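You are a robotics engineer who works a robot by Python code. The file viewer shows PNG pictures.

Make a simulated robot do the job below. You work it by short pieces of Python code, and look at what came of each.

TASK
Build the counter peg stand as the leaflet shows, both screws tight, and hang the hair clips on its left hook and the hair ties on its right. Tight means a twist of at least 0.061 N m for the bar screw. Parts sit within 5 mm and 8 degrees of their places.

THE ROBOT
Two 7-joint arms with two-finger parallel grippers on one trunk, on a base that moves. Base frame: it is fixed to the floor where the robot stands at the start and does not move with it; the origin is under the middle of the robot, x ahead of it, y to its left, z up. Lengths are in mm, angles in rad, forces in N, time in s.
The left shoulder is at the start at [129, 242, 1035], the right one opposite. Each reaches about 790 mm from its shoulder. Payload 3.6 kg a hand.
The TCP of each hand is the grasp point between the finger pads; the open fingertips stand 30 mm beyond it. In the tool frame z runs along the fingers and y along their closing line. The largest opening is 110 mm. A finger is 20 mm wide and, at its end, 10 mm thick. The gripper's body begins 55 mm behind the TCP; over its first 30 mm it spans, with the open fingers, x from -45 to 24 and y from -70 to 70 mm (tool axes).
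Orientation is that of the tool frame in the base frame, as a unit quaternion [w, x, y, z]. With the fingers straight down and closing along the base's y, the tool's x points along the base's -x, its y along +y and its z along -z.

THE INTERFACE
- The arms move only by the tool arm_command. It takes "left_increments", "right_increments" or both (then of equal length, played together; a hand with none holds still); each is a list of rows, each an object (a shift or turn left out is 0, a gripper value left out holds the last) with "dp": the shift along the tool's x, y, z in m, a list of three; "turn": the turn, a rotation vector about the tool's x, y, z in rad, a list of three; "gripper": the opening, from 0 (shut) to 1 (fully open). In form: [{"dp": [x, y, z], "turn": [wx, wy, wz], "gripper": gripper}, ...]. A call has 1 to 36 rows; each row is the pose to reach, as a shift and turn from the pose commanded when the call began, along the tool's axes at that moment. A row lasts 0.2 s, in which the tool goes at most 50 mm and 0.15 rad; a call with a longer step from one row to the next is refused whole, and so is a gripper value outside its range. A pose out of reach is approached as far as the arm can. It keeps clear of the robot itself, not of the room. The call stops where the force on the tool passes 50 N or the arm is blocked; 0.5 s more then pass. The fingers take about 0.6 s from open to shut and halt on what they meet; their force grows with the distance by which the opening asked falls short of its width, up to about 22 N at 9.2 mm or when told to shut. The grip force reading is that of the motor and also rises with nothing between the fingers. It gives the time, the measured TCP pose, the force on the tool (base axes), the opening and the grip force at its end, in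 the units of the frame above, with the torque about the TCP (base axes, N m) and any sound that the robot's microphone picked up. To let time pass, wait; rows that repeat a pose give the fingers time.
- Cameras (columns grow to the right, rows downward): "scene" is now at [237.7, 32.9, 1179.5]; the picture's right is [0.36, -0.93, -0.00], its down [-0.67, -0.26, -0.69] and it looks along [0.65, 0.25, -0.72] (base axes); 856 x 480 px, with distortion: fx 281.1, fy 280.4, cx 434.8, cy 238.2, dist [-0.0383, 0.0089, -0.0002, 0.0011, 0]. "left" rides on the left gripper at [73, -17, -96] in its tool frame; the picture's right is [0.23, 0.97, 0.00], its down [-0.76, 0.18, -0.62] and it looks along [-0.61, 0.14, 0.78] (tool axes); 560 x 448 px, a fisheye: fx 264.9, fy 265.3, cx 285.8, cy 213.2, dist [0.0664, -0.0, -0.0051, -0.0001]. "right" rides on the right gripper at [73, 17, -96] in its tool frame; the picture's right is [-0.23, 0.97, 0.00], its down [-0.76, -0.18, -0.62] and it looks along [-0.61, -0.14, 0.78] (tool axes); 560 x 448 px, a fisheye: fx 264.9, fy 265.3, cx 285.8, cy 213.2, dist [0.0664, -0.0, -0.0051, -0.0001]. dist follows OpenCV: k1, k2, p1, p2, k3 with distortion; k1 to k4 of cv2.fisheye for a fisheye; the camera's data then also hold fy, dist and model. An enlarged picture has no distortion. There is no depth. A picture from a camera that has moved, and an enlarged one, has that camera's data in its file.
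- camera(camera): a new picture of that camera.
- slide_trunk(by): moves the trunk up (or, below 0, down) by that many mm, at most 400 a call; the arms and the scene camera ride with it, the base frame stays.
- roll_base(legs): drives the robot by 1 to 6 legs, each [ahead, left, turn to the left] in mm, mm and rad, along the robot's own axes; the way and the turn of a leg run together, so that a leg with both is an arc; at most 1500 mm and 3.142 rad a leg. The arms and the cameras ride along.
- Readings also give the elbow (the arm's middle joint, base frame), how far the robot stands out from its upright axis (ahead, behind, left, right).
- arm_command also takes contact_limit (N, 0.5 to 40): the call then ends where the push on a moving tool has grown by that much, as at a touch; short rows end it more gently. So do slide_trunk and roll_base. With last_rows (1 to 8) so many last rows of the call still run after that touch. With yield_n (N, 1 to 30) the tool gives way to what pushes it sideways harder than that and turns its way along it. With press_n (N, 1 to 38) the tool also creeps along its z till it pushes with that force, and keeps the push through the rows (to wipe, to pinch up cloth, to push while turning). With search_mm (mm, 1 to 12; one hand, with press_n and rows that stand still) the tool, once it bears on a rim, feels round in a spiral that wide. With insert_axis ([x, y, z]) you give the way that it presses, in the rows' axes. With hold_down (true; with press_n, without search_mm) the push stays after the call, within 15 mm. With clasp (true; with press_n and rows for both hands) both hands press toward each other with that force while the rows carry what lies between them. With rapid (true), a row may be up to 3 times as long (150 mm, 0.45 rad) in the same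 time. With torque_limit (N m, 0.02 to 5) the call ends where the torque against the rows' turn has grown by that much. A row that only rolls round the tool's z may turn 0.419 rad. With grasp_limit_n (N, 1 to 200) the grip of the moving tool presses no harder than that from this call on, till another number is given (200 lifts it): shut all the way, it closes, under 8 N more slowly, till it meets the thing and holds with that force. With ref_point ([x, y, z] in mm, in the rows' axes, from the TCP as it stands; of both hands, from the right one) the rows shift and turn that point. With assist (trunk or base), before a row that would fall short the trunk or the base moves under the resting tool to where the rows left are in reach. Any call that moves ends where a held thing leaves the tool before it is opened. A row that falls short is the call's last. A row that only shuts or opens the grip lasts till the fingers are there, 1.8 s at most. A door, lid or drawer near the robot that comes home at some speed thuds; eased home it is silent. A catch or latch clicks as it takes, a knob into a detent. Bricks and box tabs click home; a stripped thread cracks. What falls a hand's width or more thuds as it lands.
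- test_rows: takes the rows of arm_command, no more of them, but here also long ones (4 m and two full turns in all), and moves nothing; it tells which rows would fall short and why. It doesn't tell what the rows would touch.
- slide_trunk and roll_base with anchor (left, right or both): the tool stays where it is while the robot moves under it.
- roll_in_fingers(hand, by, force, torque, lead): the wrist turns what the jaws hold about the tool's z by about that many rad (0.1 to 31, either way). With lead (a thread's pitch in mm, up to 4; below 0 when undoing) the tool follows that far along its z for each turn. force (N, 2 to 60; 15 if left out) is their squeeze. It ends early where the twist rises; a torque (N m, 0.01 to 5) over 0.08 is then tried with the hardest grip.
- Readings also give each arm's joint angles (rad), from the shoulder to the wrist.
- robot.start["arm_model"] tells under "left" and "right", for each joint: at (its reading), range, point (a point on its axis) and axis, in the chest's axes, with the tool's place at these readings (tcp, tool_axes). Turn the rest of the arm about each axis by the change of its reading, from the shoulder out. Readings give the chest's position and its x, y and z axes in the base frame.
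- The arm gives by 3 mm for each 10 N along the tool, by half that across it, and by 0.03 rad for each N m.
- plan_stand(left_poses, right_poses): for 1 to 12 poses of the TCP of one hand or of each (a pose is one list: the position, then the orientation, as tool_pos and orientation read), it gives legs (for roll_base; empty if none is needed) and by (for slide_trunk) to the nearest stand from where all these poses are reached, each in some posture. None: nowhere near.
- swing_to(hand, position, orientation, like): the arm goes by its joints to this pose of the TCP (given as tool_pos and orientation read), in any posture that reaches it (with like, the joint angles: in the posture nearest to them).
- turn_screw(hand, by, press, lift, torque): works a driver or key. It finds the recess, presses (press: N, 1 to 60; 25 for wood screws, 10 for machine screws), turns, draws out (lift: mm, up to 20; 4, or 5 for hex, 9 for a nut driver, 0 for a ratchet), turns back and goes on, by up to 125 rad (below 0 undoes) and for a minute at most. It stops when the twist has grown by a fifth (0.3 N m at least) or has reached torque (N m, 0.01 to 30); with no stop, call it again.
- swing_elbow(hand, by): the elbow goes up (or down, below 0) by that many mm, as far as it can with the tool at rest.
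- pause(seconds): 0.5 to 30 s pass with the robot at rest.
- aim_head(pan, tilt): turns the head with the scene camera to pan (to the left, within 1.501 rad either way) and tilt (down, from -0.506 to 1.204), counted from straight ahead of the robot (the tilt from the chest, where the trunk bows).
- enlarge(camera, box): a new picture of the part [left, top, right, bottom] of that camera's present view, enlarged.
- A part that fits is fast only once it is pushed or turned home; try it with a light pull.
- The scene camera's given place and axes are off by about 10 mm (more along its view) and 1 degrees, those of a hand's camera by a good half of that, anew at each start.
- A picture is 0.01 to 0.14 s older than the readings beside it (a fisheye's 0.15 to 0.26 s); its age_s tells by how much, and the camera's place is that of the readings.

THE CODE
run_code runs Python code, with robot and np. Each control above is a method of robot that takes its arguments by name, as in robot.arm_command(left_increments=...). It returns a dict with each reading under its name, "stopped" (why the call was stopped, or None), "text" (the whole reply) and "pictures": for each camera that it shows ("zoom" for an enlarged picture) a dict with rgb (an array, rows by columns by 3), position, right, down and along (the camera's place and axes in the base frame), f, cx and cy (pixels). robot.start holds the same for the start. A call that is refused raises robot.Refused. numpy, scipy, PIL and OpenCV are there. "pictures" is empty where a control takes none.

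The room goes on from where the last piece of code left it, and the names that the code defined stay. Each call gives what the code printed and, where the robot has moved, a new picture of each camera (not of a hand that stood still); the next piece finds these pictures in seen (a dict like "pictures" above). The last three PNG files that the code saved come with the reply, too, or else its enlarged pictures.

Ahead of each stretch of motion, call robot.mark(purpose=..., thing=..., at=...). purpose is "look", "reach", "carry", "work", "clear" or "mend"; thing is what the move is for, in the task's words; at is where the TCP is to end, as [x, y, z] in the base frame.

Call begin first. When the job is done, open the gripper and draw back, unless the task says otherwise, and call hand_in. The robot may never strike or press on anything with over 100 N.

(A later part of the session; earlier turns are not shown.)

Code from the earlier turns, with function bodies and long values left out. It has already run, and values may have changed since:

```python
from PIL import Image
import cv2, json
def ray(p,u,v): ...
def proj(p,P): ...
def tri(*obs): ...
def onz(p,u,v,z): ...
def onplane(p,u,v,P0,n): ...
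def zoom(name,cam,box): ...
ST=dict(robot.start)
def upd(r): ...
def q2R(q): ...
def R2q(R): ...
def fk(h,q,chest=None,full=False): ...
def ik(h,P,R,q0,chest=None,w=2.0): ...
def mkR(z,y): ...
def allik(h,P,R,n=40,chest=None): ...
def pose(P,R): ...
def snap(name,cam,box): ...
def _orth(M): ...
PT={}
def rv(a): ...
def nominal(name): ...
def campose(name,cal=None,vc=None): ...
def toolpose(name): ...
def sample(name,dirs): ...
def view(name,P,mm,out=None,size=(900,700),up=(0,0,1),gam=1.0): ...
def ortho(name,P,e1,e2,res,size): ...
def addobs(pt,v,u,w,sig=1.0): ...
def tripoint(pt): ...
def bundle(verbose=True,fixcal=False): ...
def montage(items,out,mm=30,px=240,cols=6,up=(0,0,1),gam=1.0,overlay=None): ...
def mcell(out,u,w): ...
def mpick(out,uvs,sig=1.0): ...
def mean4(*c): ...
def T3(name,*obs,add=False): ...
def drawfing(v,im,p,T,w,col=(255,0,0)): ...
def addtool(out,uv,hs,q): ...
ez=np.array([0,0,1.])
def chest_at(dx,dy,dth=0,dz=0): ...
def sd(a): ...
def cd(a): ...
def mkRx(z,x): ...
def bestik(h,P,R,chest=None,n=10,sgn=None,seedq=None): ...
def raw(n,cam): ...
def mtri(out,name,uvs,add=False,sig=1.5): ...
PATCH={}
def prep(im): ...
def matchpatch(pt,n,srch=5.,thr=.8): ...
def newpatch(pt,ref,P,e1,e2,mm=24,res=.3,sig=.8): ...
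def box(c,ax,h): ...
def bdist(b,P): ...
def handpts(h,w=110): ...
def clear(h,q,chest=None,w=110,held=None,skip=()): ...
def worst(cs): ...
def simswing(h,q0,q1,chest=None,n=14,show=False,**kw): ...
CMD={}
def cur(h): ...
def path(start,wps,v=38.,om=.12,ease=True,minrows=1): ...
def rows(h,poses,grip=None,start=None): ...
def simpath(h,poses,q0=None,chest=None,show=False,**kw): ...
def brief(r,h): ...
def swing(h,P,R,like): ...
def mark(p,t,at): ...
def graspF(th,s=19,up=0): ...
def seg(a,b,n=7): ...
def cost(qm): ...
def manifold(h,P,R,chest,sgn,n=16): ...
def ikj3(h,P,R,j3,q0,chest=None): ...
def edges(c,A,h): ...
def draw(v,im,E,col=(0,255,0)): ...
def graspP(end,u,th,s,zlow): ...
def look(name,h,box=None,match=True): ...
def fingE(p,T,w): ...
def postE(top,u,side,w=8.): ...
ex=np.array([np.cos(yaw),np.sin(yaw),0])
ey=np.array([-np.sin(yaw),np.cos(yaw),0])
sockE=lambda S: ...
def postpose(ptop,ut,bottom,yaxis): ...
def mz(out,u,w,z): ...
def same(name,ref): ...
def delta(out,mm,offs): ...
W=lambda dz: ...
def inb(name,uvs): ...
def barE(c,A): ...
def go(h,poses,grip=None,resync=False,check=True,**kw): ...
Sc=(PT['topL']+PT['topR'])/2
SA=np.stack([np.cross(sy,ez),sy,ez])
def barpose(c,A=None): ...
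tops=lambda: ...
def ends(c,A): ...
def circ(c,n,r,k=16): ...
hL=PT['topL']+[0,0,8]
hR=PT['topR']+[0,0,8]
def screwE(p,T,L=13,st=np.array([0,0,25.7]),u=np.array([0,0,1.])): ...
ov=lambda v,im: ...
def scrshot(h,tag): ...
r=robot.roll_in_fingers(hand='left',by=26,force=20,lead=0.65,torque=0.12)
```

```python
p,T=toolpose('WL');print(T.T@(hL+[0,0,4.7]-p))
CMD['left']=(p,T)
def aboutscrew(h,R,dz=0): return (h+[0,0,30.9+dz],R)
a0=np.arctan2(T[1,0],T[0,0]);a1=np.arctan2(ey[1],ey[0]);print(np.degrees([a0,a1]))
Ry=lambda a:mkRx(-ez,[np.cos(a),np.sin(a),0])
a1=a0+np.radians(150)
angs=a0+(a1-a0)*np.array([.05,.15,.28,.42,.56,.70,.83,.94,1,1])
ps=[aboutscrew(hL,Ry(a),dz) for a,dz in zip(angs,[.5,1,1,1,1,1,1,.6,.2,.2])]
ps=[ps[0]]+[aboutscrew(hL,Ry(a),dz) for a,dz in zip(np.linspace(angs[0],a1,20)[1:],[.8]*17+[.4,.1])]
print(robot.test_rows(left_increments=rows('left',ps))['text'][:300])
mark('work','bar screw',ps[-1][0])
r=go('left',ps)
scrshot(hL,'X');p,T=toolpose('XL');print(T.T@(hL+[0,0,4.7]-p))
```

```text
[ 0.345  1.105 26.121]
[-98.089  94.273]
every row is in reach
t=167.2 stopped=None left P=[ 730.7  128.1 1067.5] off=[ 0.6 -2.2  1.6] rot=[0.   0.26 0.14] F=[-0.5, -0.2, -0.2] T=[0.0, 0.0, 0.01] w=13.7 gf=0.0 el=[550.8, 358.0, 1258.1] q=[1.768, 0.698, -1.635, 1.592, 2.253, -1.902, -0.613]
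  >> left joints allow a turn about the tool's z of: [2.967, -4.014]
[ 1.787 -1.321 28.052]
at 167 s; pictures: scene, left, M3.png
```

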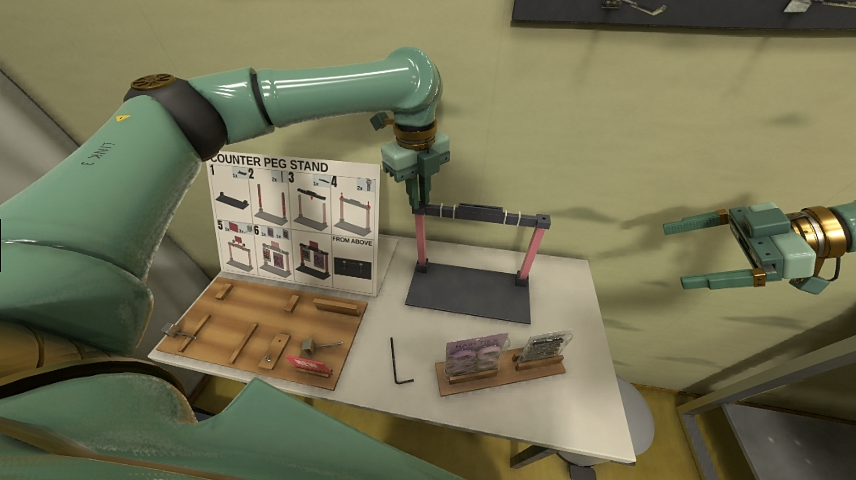

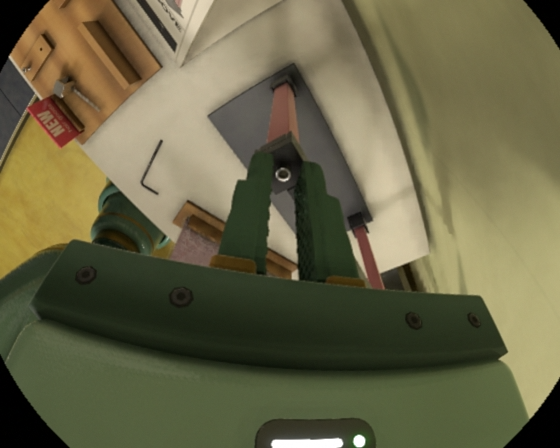

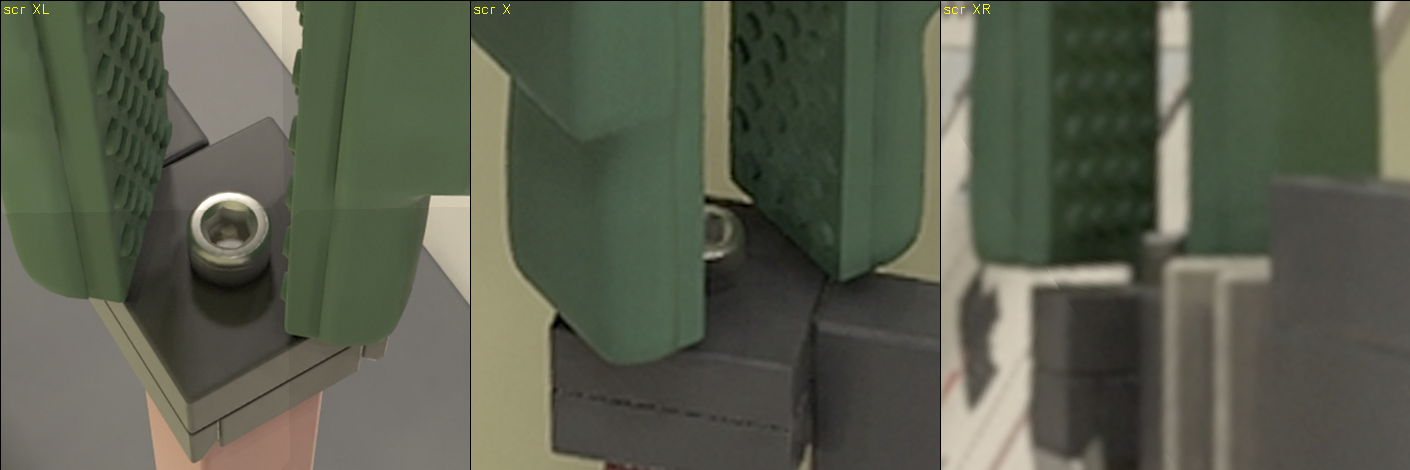

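```python
def intool(out,u,w,zt,name):
    lab,v,a,b=mcell(out,u,w);p,T=toolpose(name);return T.T@(onplane(v,a,b,p+T@[0,0,zt],T[:,2])-p)
ht=intool('M3',230,226,27.55,'XL');print(ht)
P0,R0=CMD['left'];P1=P0+R0@[ht[0],ht[1],1.3]
r=go('left',[(P1,R0),(P1,R0)],contact_limit=4)
r=go('left',[CMD['left']],grip=0)
def tq(n=5):
    a=[upd(robot.pause(seconds=.5)) for i in range(n)];t=np.array([x['left_wrist_torque'] for x in a]);print('torque',t[:,2],t.mean(0).round(3),'F',a[-1]['left_mean force'],'w',a[-1]['left_gripper_width'])
P0,R0=CMD['left']
r=go('left',[(P0,R0@rv([0,0,a])) for a in np.arange(1,11)*.03],torque_limit=0.14)
tq(4);scrshot(hL,'Y')
```

```text
[ 1.046 -0.662 27.542]
t=167.7 stopped=None left P=[ 731.1  129.  1065.6] off=[ 0.8 -2.5  1. ] rot=[-0.05  0.1  -0.22] F=[-0.9, 0.4, 0.0] T=[0.07, -0.01, 0.0] w=13.7 gf=0.1 el=[553.5, 358.6, 1257.0] q=[1.763, 0.7, -1.634, 1.588, 2.25, -1.901, -0.621]
  >> left joints allow a turn about the tool's z of: [2.967, -4.014]
t=168.3 stopped=None left P=[ 730.7  129.  1065.7] off=[ 0.4 -2.5  1.1] rot=[-0.05  0.1  -0.22] F=[-0.2, 0.9, 1.8] T=[-0.01, -0.03, -0.02] w=7.4 gf=22.3 el=[553.5, 358.6, 1257.0] q=[1.765, 0.7, -1.634, 1.59, 2.25, -1.901, -0.62]
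  >> left joints allow a turn about the tool's z of: [2.967, -4.014]
t=170.8 stopped=None left P=[ 730.9  129.2 1065.7] off=[ 0.6 -2.3  1.1] rot=[-0.03  0.11 -0.06] F=[0.3, -0.2, 0.6] T=[-0.01, -0.02, -0.01] w=7.5 gf=21.2 el=[554.8, 360.4, 1248.0] q=[1.723, 0.702, -1.574, 1.59, 2.244, -1.948, -0.894]
  >> left joints allow a turn about the tool's z of: [2.618, -4.363]
torque [ 0.    0.02 -0.01  0.02] [0.005 0.01  0.008] F [0.37, 0.42, 0.24] w 7.5
at 173 s; pictures: scene, left, M3.png
```

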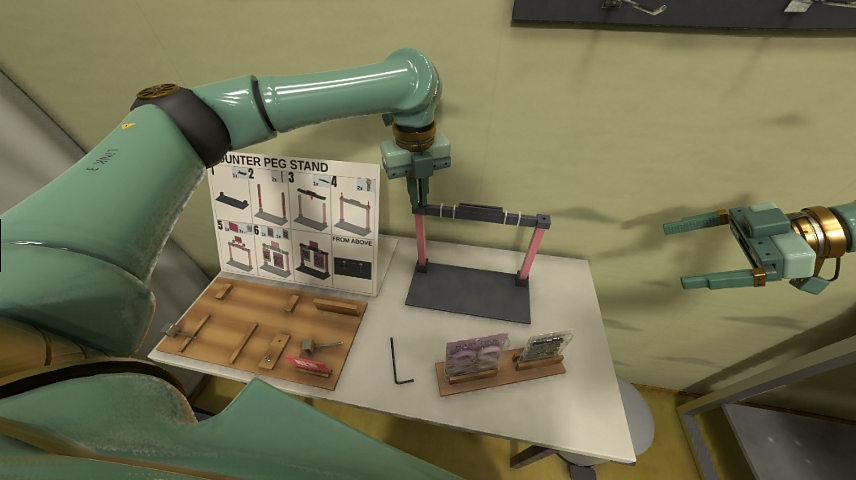

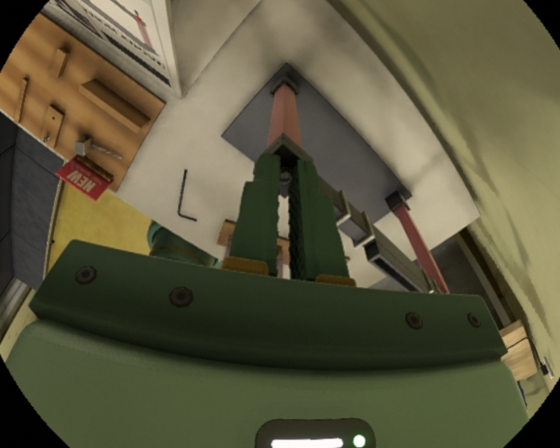

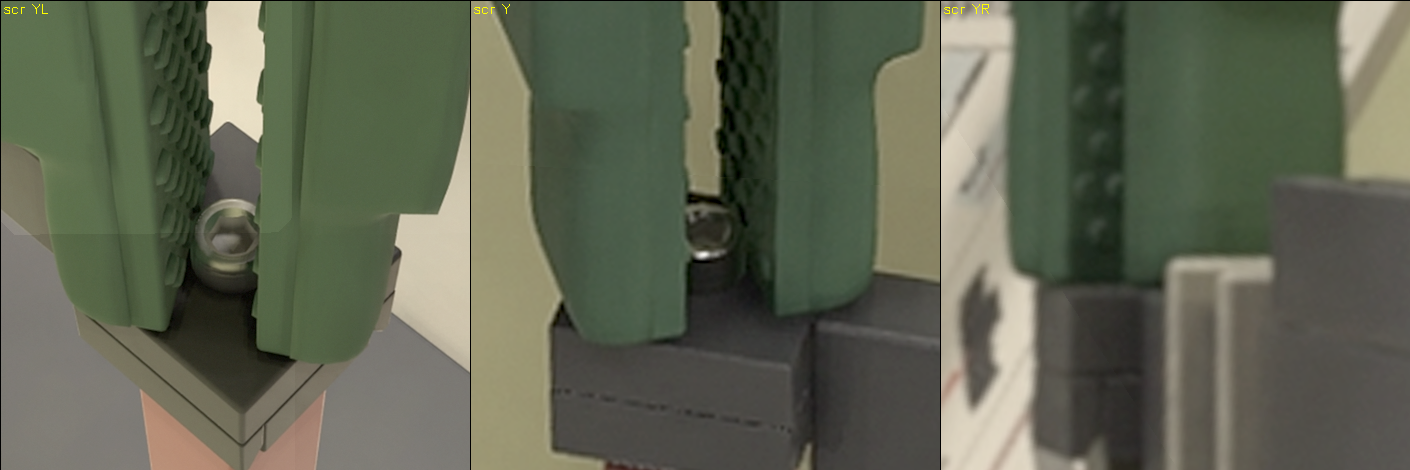

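```python
r=robot.roll_in_fingers(hand='left',by=12,force=22,lead=0.05,torque=0.12);brief(r,'left');CMD['left']=cur('left')
scrshot(hL,'W')
```

```text
t=218.9 stopped=None left P=[ 730.3  131.5 1069. ] off=[ 0.  -0.   4.4] rot=[ -0.16   0.08 -87.44] F=[0.1, -0.1, -0.3] T=[0.02, 0.0, -0.01] w=14.0 gf=0.0 el=[555.1, 353.9, 1199.9] q=[1.496, 0.672, -1.234, 1.59, 2.246, -2.255, -2.25]
  >> fingers rolled: 12.008 | strokes: 7
at 219 s; pictures: scene, left, M3.png
```

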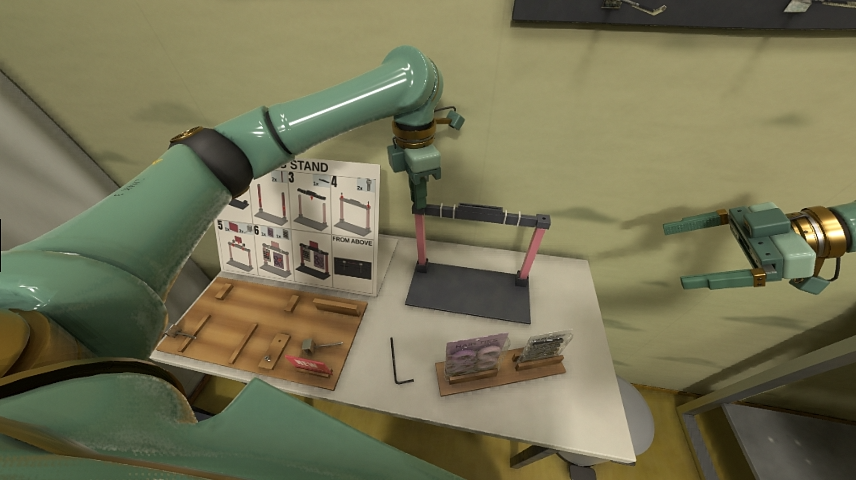

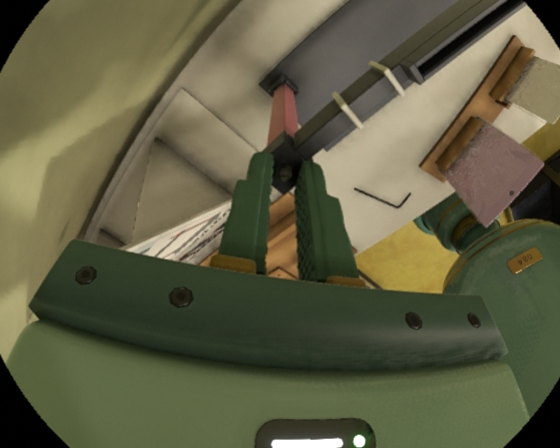

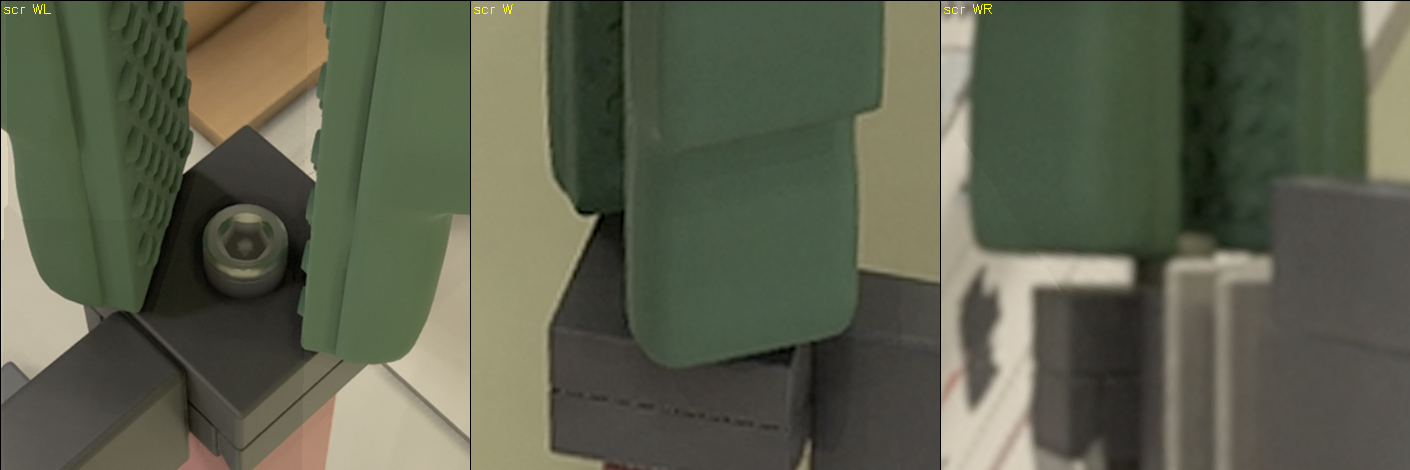

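```python
def hexshots(names,h,out='H1'):
    ims=[]
    for n in names:
        im,_=ortho(n,h+[0,0,4.7],-ey,-ex,.04,(350,350));im=(255*(im/255.)**.6).astype(np.uint8);cv2.putText(im,n,(3,15),0,.5,(255,255,0),1);ims.append(im)
    Image.fromarray(np.hstack(ims)).save(out+'.png')
hexshots(['XL','YL','WL'],hL)
print(r['text'][-200:])
```

```text
35.0]
chest position: [227.3, -26.5, 1238.2]
chest axes: [[0.9872, -0.119, -0.1058], [0.1197, 0.9928, 0.0001], [0.105, -0.0127, 0.9944]]
head pan, tilt: [0.37, 0.806]
fingers rolled: 12.008
strokes: 7
at 219 s; pictures: H1.png
```

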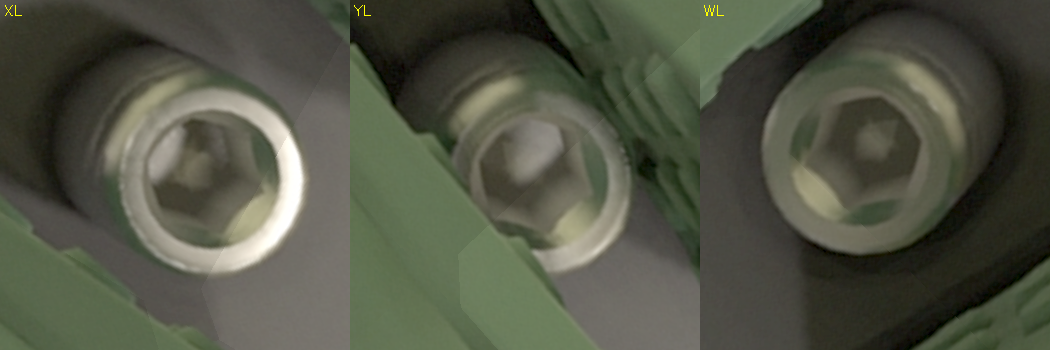

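```python
ht=intool('M3',245,238,28.1,'WL');print(ht)
P0,R0=CMD['left'];P1=P0+R0@[ht[0],ht[1],1.6]
mark('work','bar screw',P1)
r=go('left',[(P1,R0),(P1,R0)],contact_limit=4)
r=go('left',[CMD['left']],grip=0)
for lim in(0.11,0.085,0.065):
    P0,R0=CMD['left']
    r=go('left',[(P0,R0@rv([0,0,a])) for a in np.arange(1,5)*.05],torque_limit=lim);print(lim)
    if r['stopped']: break
scrshot(hL,'Y');hexshots(['WL','YL'],hL)
```

```text
[ 0.738 -0.303 28.125]
t=219.5 stopped=None left P=[ 731.8  130.6 1066.7] off=[ 0.8 -0.5 -0.7] rot=[0. 0. 0.] F=[-0.8, -0.9, 0.2] T=[-0.01, -0.01, 0.01] w=14.0 gf=0.0 el=[554.0, 353.1, 1198.0] q=[1.492, 0.67, -1.232, 1.588, 2.239, -2.253, -2.253]
  >> left joints allow a turn about the tool's z of: [1.047, -5.934]
t=220.1 stopped=None left P=[ 731.3  130.3 1067. ] off=[ 0.3 -0.8 -0.4] rot=[0. 0. 0.] F=[0.3, 0.7, 0.4] T=[0.03, -0.02, -0.05] w=7.3 gf=22.3 el=[554.0, 353.1, 1198.0] q=[1.494, 0.67, -1.234, 1.588, 2.243, -2.253, -2.251]
  >> left joints allow a turn about the tool's z of: [1.047, -5.934]
t=221.4 stopped=None left P=[ 729.4  130.6 1068. ] off=[-1.6 -0.5  0.6] rot=[0.17 0.04 0.01] F=[0.5, -0.9, 1.9] T=[0.02, 0.01, -0.02] w=6.7 gf=22.7 el=[553.3, 349.6, 1193.2] q=[1.47, 0.663, -1.196, 1.59, 2.246, -2.295, -2.428]
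  >> left joints allow a turn about the tool's z of: [0.873, -6.109]
0.11
t=222.5 stopped=None left P=[ 729.7  130.3 1068. ] off=[-1.3 -0.8  0.6] rot=[ 0.21 -0.13  0.43] F=[-0.5, 1.5, 1.6] T=[0.03, -0.03, 0.05] w=6.5 gf=22.3 el=[555.1, 348.0, 1187.7] q=[1.445, 0.653, -1.161, 1.59, 2.248, -2.334, -2.597]
  >> left joints allow a turn about the tool's z of: [0.698, -6.283]
0.085
t=223.9 stopped=None left P=[ 729.7  130.4 1068. ] off=[-1.3 -0.7  0.6] rot=[ 0.29 -0.07  0.42] F=[0.6, -0.2, 1.9] T=[-0.02, -0.01, 0.07] w=6.4 gf=22.0 el=[552.6, 346.5, 1179.9] q=[1.421, 0.644, -1.122, 1.588, 2.257, -2.377, -2.773]
  >> left joints allow a turn about the tool's z of: [0.524, -6.283]
0.065
at 224 s; pictures: scene, left, M3.png, H1.png
```

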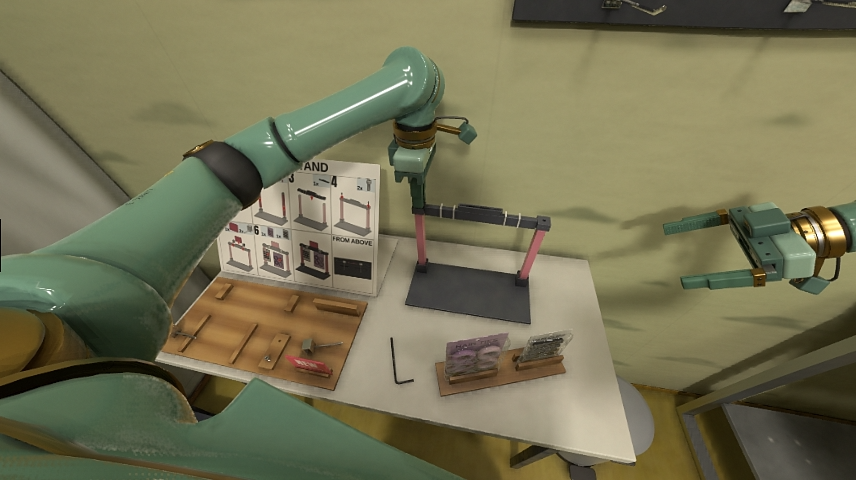

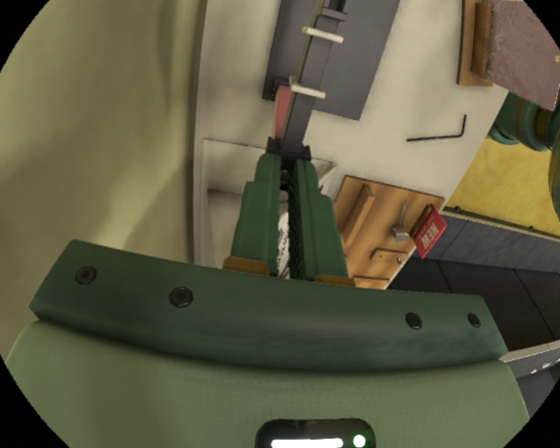

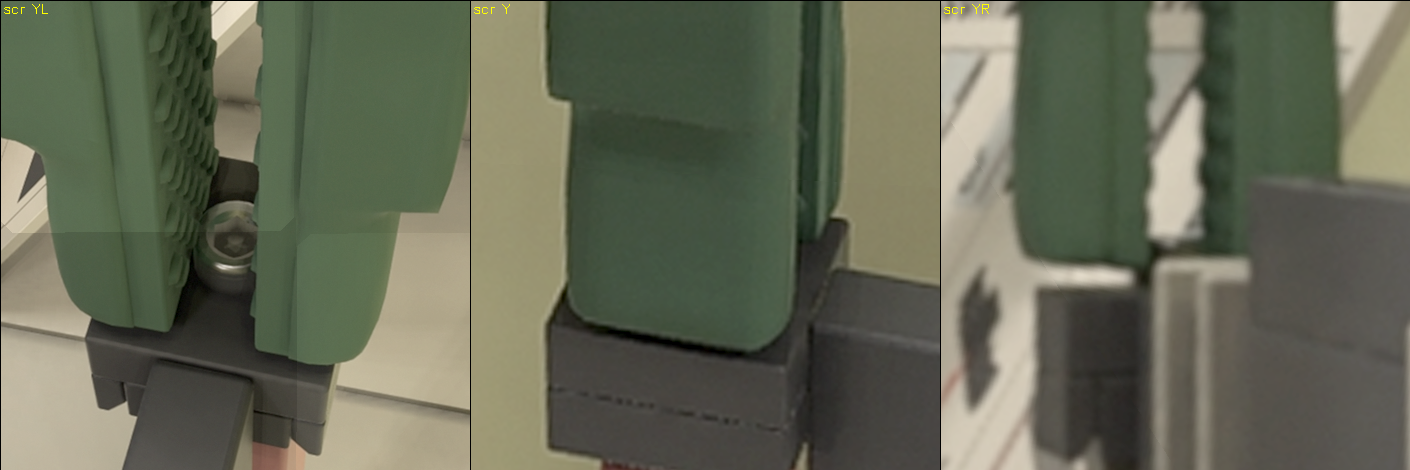

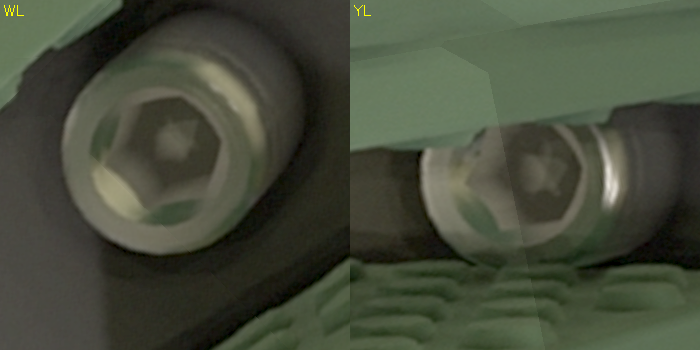

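```python
p,T=toolpose('YL');CMD['left']=(p,T)
Rg=mkRx(-ez,ey);Pg=PT['scrN']+[0,0,30-4.3]
a0=np.arctan2(T[1,0],T[0,0]);a1=np.arctan2(ey[1],ey[0]);A_=lambda f:Ry(a0+(a1-a0)*f)
ps=path(CMD['left'],[(p+[0,0,16],A_(.02)),([670,150,1085],A_(.35)),([560,260,985],A_(.72)),([465,345,915],A_(.96)),(Pg+[0,0,14],Rg)],v=40,om=.14)
q=simpath('left',ps,w=19)
mark('clear','bar screw',p+[0,0,16])
r=go('left',[CMD['left']],grip=18)
mark('reach','screw',Pg)
r=go('left',ps)
print(look('RL2','left'));snap('R3','scene',[200,150,600,400]);snap('RR3','right',[200,80,340,260]);print(sum(1 for k in PATCH if matchpatch(k,'R3')));bundle(False)
montage([('scrN','RL2',PT['scrN']),('hL','R3',hL),('hR','R3',hR),('hR','RR3',hR)],'M3',mm=36,px=350,cols=4,gam=.8,overlay=lambda v,im:draw(v,im,ends(Sc+[0,0,8],SA)+circ(PT['scrN'],ez,4.1)))
view('R3',[500,115,822],130,'K1',size=(700,700),up=(1,0,0));
```

```text
sim 25 rows err 0.0 margin 0.09 {'upper': (161, 'shelf', 18), 'fore': (63, 'wall', 0), 'wrist': (68, 'wall', 0), 'body': (45, 'wall', 1), 'fing': (4, 'bar', 0)}
t=224.7 stopped=None left P=[ 729.5  130.7 1067.7] off=[-0.7  0.8  0.4] rot=[-0.01  0.05 -0.32] F=[0.4, 0.0, 0.7] T=[-0.02, 0.03, 0.01] w=17.8 gf=0.0 el=[553.0, 347.9, 1180.5] q=[1.421, 0.644, -1.122, 1.59, 2.257, -2.377, -2.775]
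  >> left joints allow a turn about the tool's z of: [0.524, -6.283]
Traceback (most recent call last):
  File "code67", line 10, in <module>
    r=go('left',ps)
  File "code48", line 6, in go
    if 'every row is in reach' not in t: raise RuntimeError(t)
                                         ^^^^^^^^^^^^^^^^^^^^^
RuntimeError: left hand would fall short: row 25 (row 25: joint 2, 7 at its end (1 is at the shoulder); short by 2.0 mm and 1.693 rad; another posture of the arm reaches the last pose; with assist the robot looks for a place from which the rows are in reach)
at 225 s; pictures: scene, left
```

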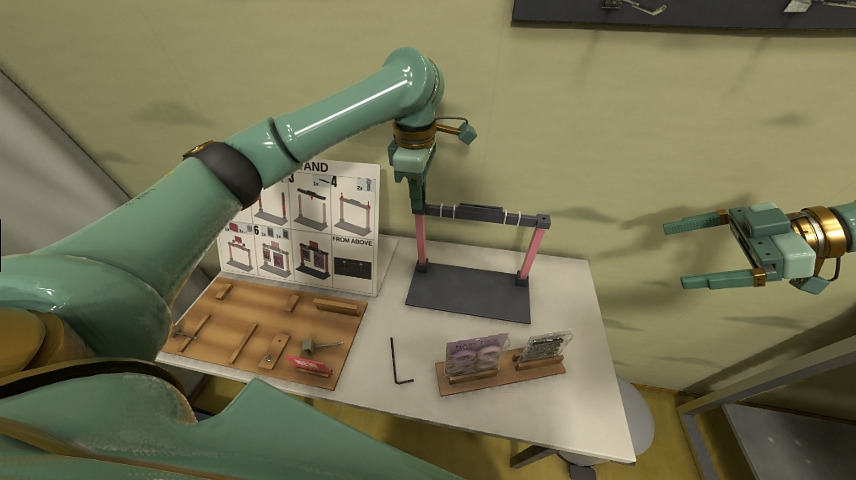

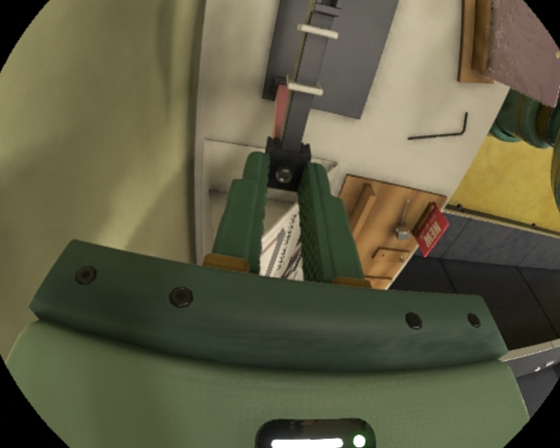

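```python
_rows=rows
def rows(h,poses,grip=None,start=None):
    out=_rows(h,poses,grip,start);prev=np.zeros(3)
    for r_ in out:
        t=np.array(r_['turn']);n=np.linalg.norm(t)
        if n>2:
            alt=t*(1-2*np.pi/n)
            if np.linalg.norm(alt-prev)<np.linalg.norm(t-prev): t=alt
        r_['turn']=[float(x) for x in t];prev=t
    return out
mark('reach','screw',Pg)
r=go('left',ps)
print(look('RL2','left'));snap('R3','scene',[200,150,600,400]);snap('RR3','right',[200,80,340,260]);print(sum(1 for k in PATCH if matchpatch(k,'R3')));bundle(False)
montage([('scrN','RL2',PT['scrN']),('hL','R3',hL),('hR','R3',hR),('hR','RR3',hR)],'M3',mm=36,px=350,cols=4,gam=.8,overlay=lambda v,im:draw(v,im,ends(Sc+[0,0,8],SA)+circ(PT['scrN'],ez,4.1)))
view('R3',[500,115,822],130,'K1',size=(700,700),up=(1,0,0));
```

```text
t=230.1 stopped=None left P=[432.8 361.4 886. ] off=[ 0.2  1.8 -0.3] rot=[-0.32 -0.17 -0.3 ] F=[-1.5, 0.6, 0.0] T=[-0.02, 0.01, -0.03] w=17.8 gf=0.0 el=[271.2, 526.3, 1252.7] q=[1.127, 1.801, -1.841, 2.409, 1.295, -1.124, -0.304]
  >> left joints allow a turn about the tool's z of: [2.618, -3.316]
1
28
at 230 s; pictures: scene, left, M3.png, K1.png
```

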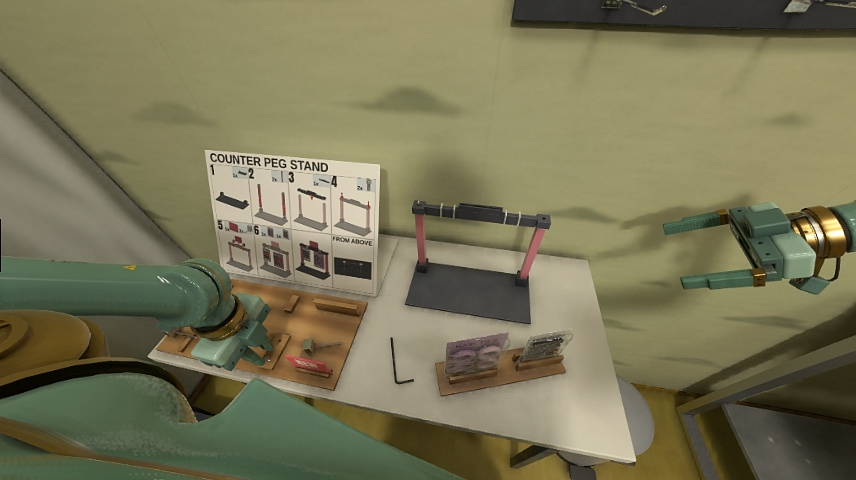

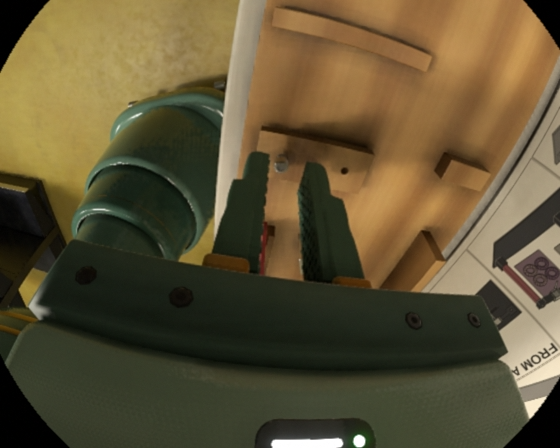

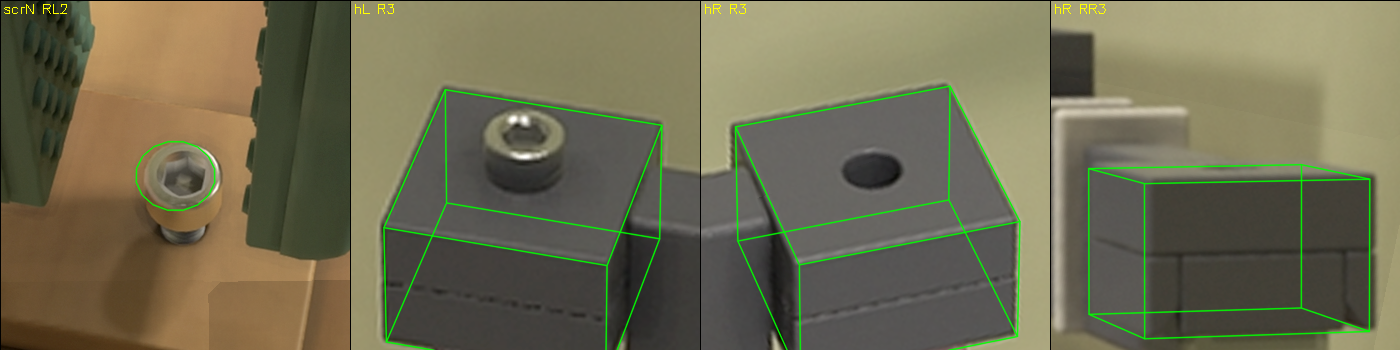

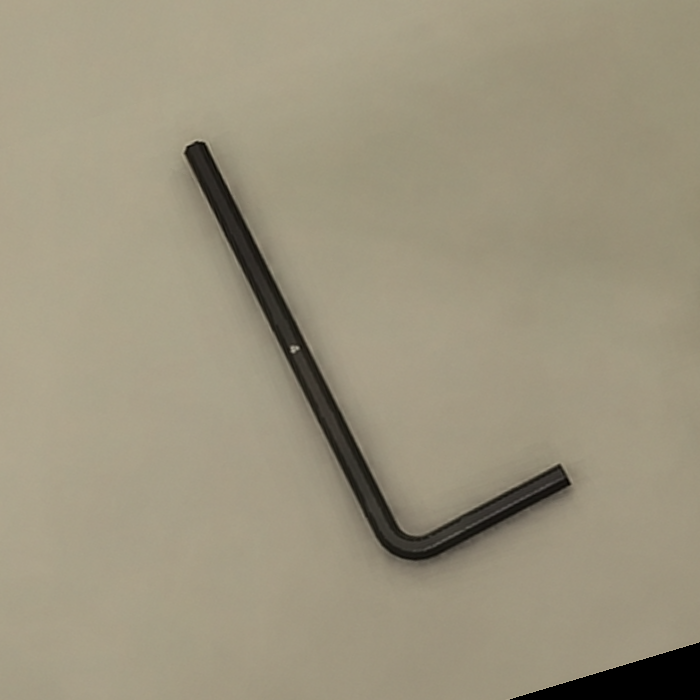

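```python
p,T=toolpose('RL2');sN=mz('M3',182,177,846.4);print(sN,p)
Pg=sN+[0,0,25.7];CMD['left']=(p,T)
r=go('left',path(CMD['left'],[(Pg+[0,0,7],Rg),(Pg,Rg)],v=5),contact_limit=5)
look('SL','left',[200,60,400,250],False);p,T=toolpose('SL');snap('S','scene',[190,310,332,390])
ov=lambda v,im:(draw(v,im,circ(p+T@[0,0,25.7],T[:,2],4.2)),draw(v,im,fingE(p,T,ST['left_gripper_width']),(255,0,0)))
montage([('scrN','SL',p+T@[0,0,26]),('scrN','S',p+T@[0,0,26])],'M3',mm=36,px=500,cols=2,up=None,gam=.7,overlay=ov)
```

```text
[431.9 359.7 846.4] [433.146 360.925 885.587]
t=231.3 stopped=None left P=[433.4 360.2 872.5] off=[1.5 0.5 0.4] rot=[ 0.16  0.01 -0.06] F=[0.7, 0.5, -0.5] T=[0.01, -0.01, 0.01] w=17.8 gf=0.1 el=[281.3, 523.3, 1247.3] q=[1.11, 1.765, -1.868, 2.386, 1.239, -1.105, -0.26]
  >> left joints allow a turn about the tool's z of: [2.793, -3.316]
at 231 s; pictures: scene, left, M3.png
```

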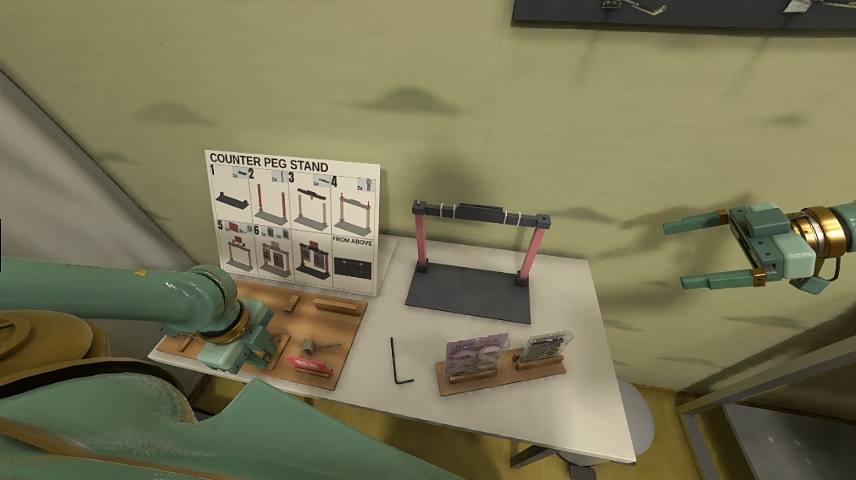

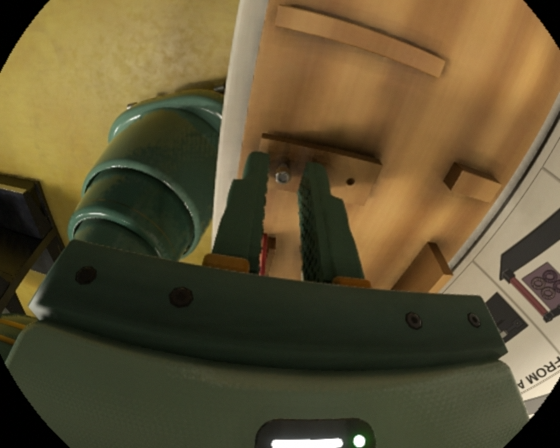

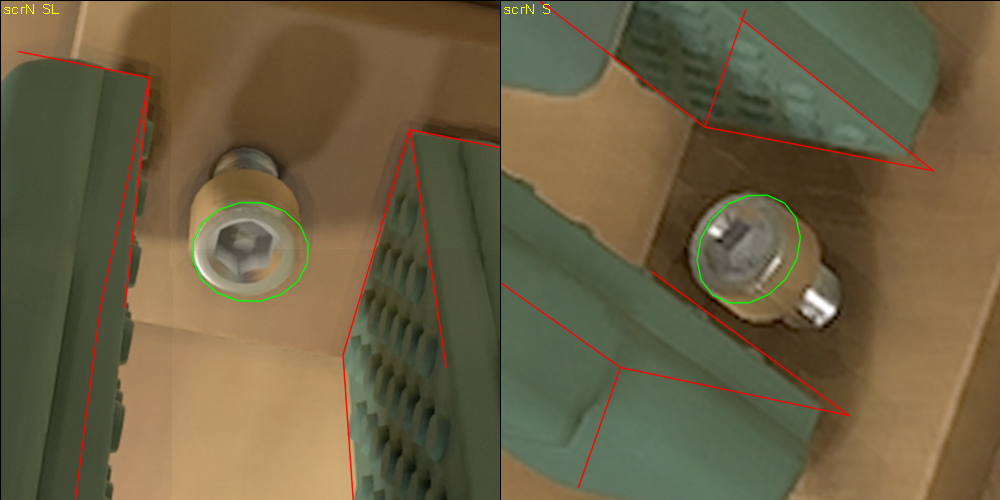

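```python
r=go('left',[CMD['left']],grip=0)
CMD['left']=(p,T);P0,R0=CMD['left']
Rh=mkRx(-ez,ey);Ph=hR+[0,0,44.7+6]
ps=path(CMD['left'],[(P0+[0,0,22],R0),([510,325,945],Rh),([655,60,1088],Rh),(Ph+[-22,14,8],Rh),(Ph,Rh)],v=38)
ps=[(P0+[0,0,4],R0),(P0+[0,0,12],R0)]+ps[1:]
print([a[0].round(0) for a in ps[:5]]);simpath('left',ps[2:],w=8,held=[[0,0,45]],skip=['bar'])
mark('carry','screw',hR+[0,0,35])
r=go('left',ps)
look('TL','left',[200,60,400,250],False);snap('T','scene',[480,170,622,250]);snap('TR','right',[200,80,340,260]);p,T=toolpose('TL');print(p-Ph)
ov=lambda v,im:(draw(v,im,screwE(p,T,14)),draw(v,im,circ(hR,ez,3)+ends(Sc+[0,0,8],SA),(255,255,0)))
montage([('scr',n,hR+[0,0,10]) for n in('TL','T','TR')],'M3',mm=45,px=470,cols=3,gam=.75,overlay=ov)
```

```text
t=231.9 stopped=None left P=[433.6 360.1 872.4] off=[1.7 0.4 0.3] rot=[ 0.16  0.17 -0.06] F=[-0.8, 0.5, 0.7] T=[0.01, -0.04, -0.02] w=7.0 gf=21.9 el=[281.3, 523.3, 1247.3] q=[1.11, 1.763, -1.868, 2.386, 1.239, -1.105, -0.26]
  >> left joints allow a turn about the tool's z of: [2.793, -3.316]
[array([432., 359., 877.]), array([432., 359., 885.]), array([441., 356., 910.]), array([471., 344., 926.]), array([502., 330., 940.])]
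sim 19 rows err 0.0 margin 0.06 {'upper': (161, 'shelf', 4), 'fore': (14, 'whook', 17), 'wrist': (19, 'whook', 17), 'body': (48, 'wall', 18), 'fing': (28, 'postR', 18), 'held': (13, 'postR', 18)}
t=236.7 stopped=None left P=[ 749.3 -107.4 1083.7] off=[ 1.6  1.5 -1.6] rot=[ 0.16  0.01 -0.14] F=[0.2, -0.7, 0.4] T=[-0.02, 0.01, -0.01] w=7.0 gf=21.5 el=[577.6, 123.0, 1247.2] q=[1.698, -0.073, -1.47, 0.836, 2.208, -2.046, 0.218]
  >> left joints allow a turn about the tool's z of: [3.491, -3.142]
[ 1.629  1.339 -2.235]
at 237 s; pictures: scene, left, M3.png
```

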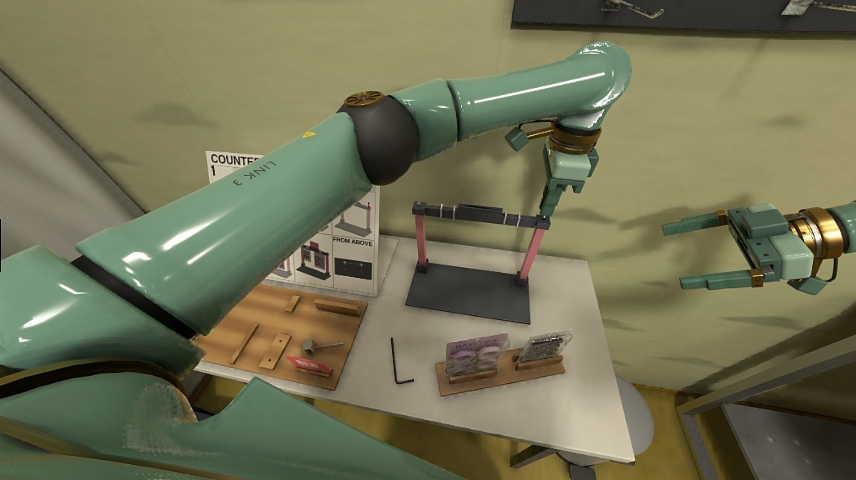

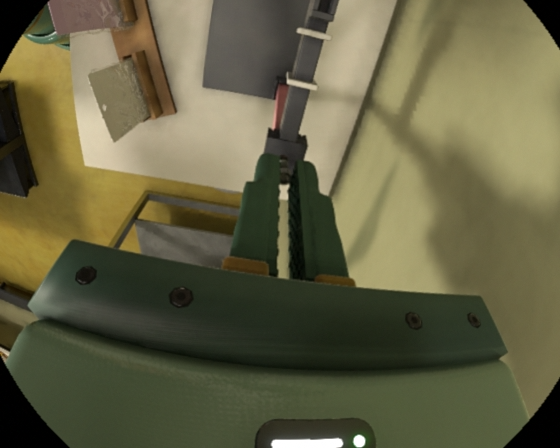

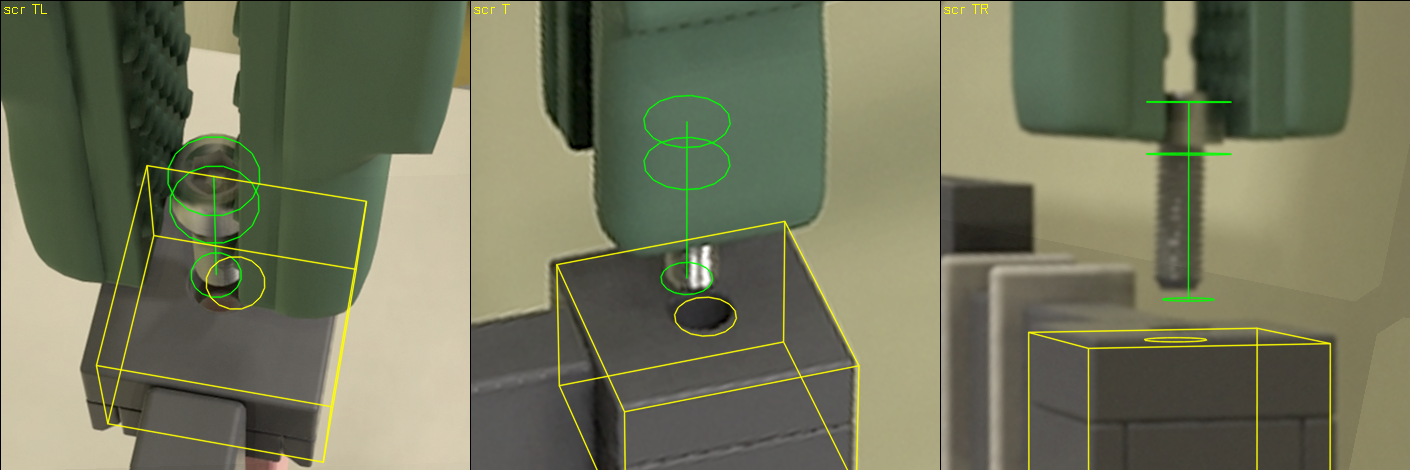

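```python
d=delta('M3',45,[(0,18,-7),(1,7.5,1),(2,-13,-3)])
tip=p+T@[0,0,44.7]+d;print(tip-hR);tt=T.T@(tip-p)
CMD['left']=(p,T)
ps=[(hR+[0,0,z]-Rh@tt,Rh) for z in(3,1.5,0,-2,-4,-6,-7.5,-9,-10.5,-11.5)]
r=go('left',ps,contact_limit=3.5)
def scrshot(h,tag,mm=45):
    look(tag+'L','left',[200,60,400,250],False);snap(tag,'scene',[360,150,600,250]);snap(tag+'R','right',[210,110,334,230])
    montage([('scr',n,h+[0,0,5]) for n in(tag+'L',tag,tag+'R')],'M3',mm=mm,px=470,cols=3,gam=.7,overlay=lambda v,im:None)
scrshot(hR,'U')
```

```text
delta [-1.39 -0.65  0.57] res [-0.21  0.16  0.23  0.21  0.01 -0.24]
[0.184 0.838 4.332]
t=239.5 stopped=stopped in row 10 (left hand): the force on the tool changed by as much as was asked; the commanded pose now lies on the row's line, as far along as the tool got left P=[ 750.6 -108.5 1068.6] off=[ 1.5 -0.3  1.4] rot=[ 0.16  0.01 -0.06] F=[0.3, 0.8, 1.5] T=[0.03, -0.03, 0.01] w=7.0 gf=22.0 el=[572.5, 120.2, 1241.2] q=[1.672, -0.079, -1.473, 0.829, 2.173, -2.019, 0.201]
  >> left joints allow a turn about the tool's z of: [3.316, -3.142] | stopped in row 10 (left hand): the force on the tool changed by as much as was asked; the commanded pose now lies on the row's line, as far along as the tool got
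at 240 s; pictures: scene, left, M3.png
```

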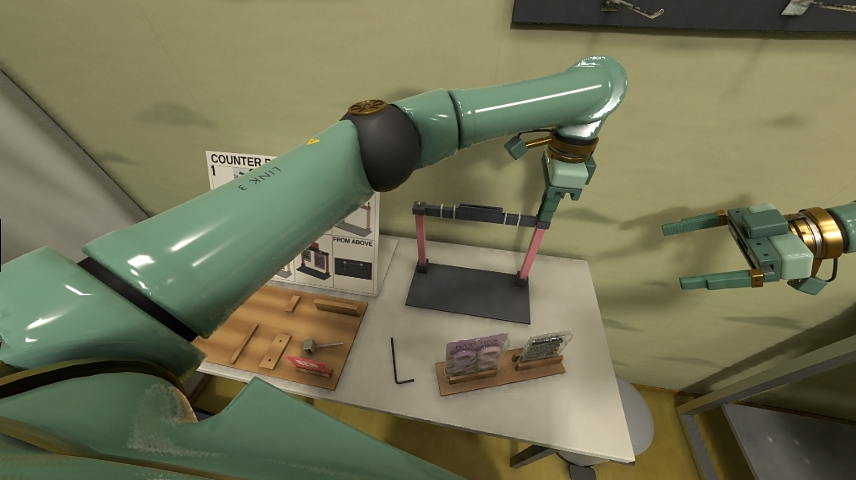

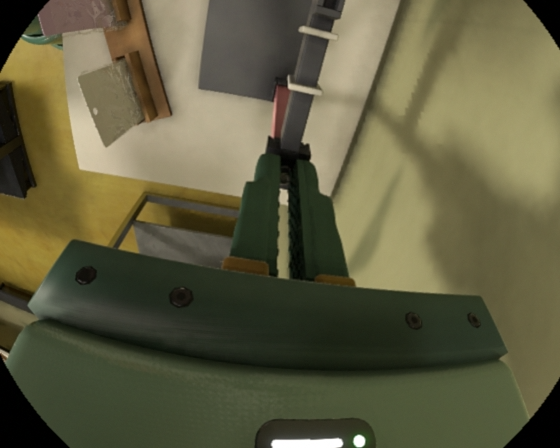

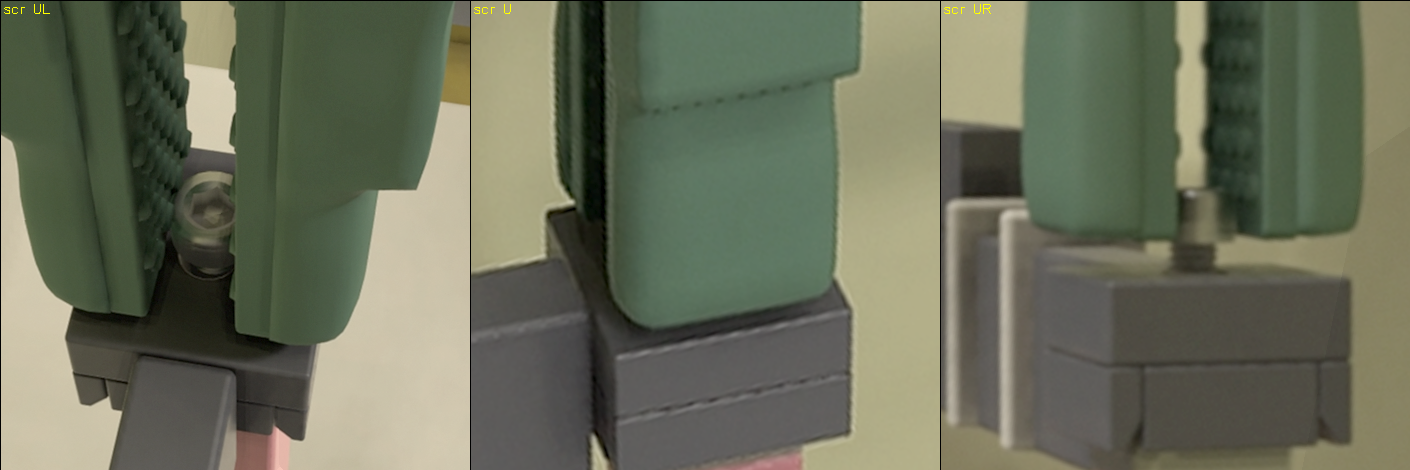

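```python
mark('work','bar screw',hR+[0,0,31])
r=robot.roll_in_fingers(hand='left',by=23,force=20,lead=0.7);brief(r,'left');CMD['left']=cur('left')
scrshot(hR,'W')
```

```text
t=303.6 stopped=None left P=[ 751.6 -109.3 1066.6] off=[ 1.  -0.8 -2. ] rot=[  -0.28    0.47 -170.73] F=[0.1, -0.4, -0.4] T=[0.02, 0.01, -0.02] w=14.0 gf=0.2 el=[561.5, 91.7, 1179.5] q=[1.41, -0.206, -0.803, 0.808, 1.74, -2.477, -2.628]
  >> fingers rolled: 21.817 | strokes: 8
at 304 s; pictures: scene, left, M3.png
```

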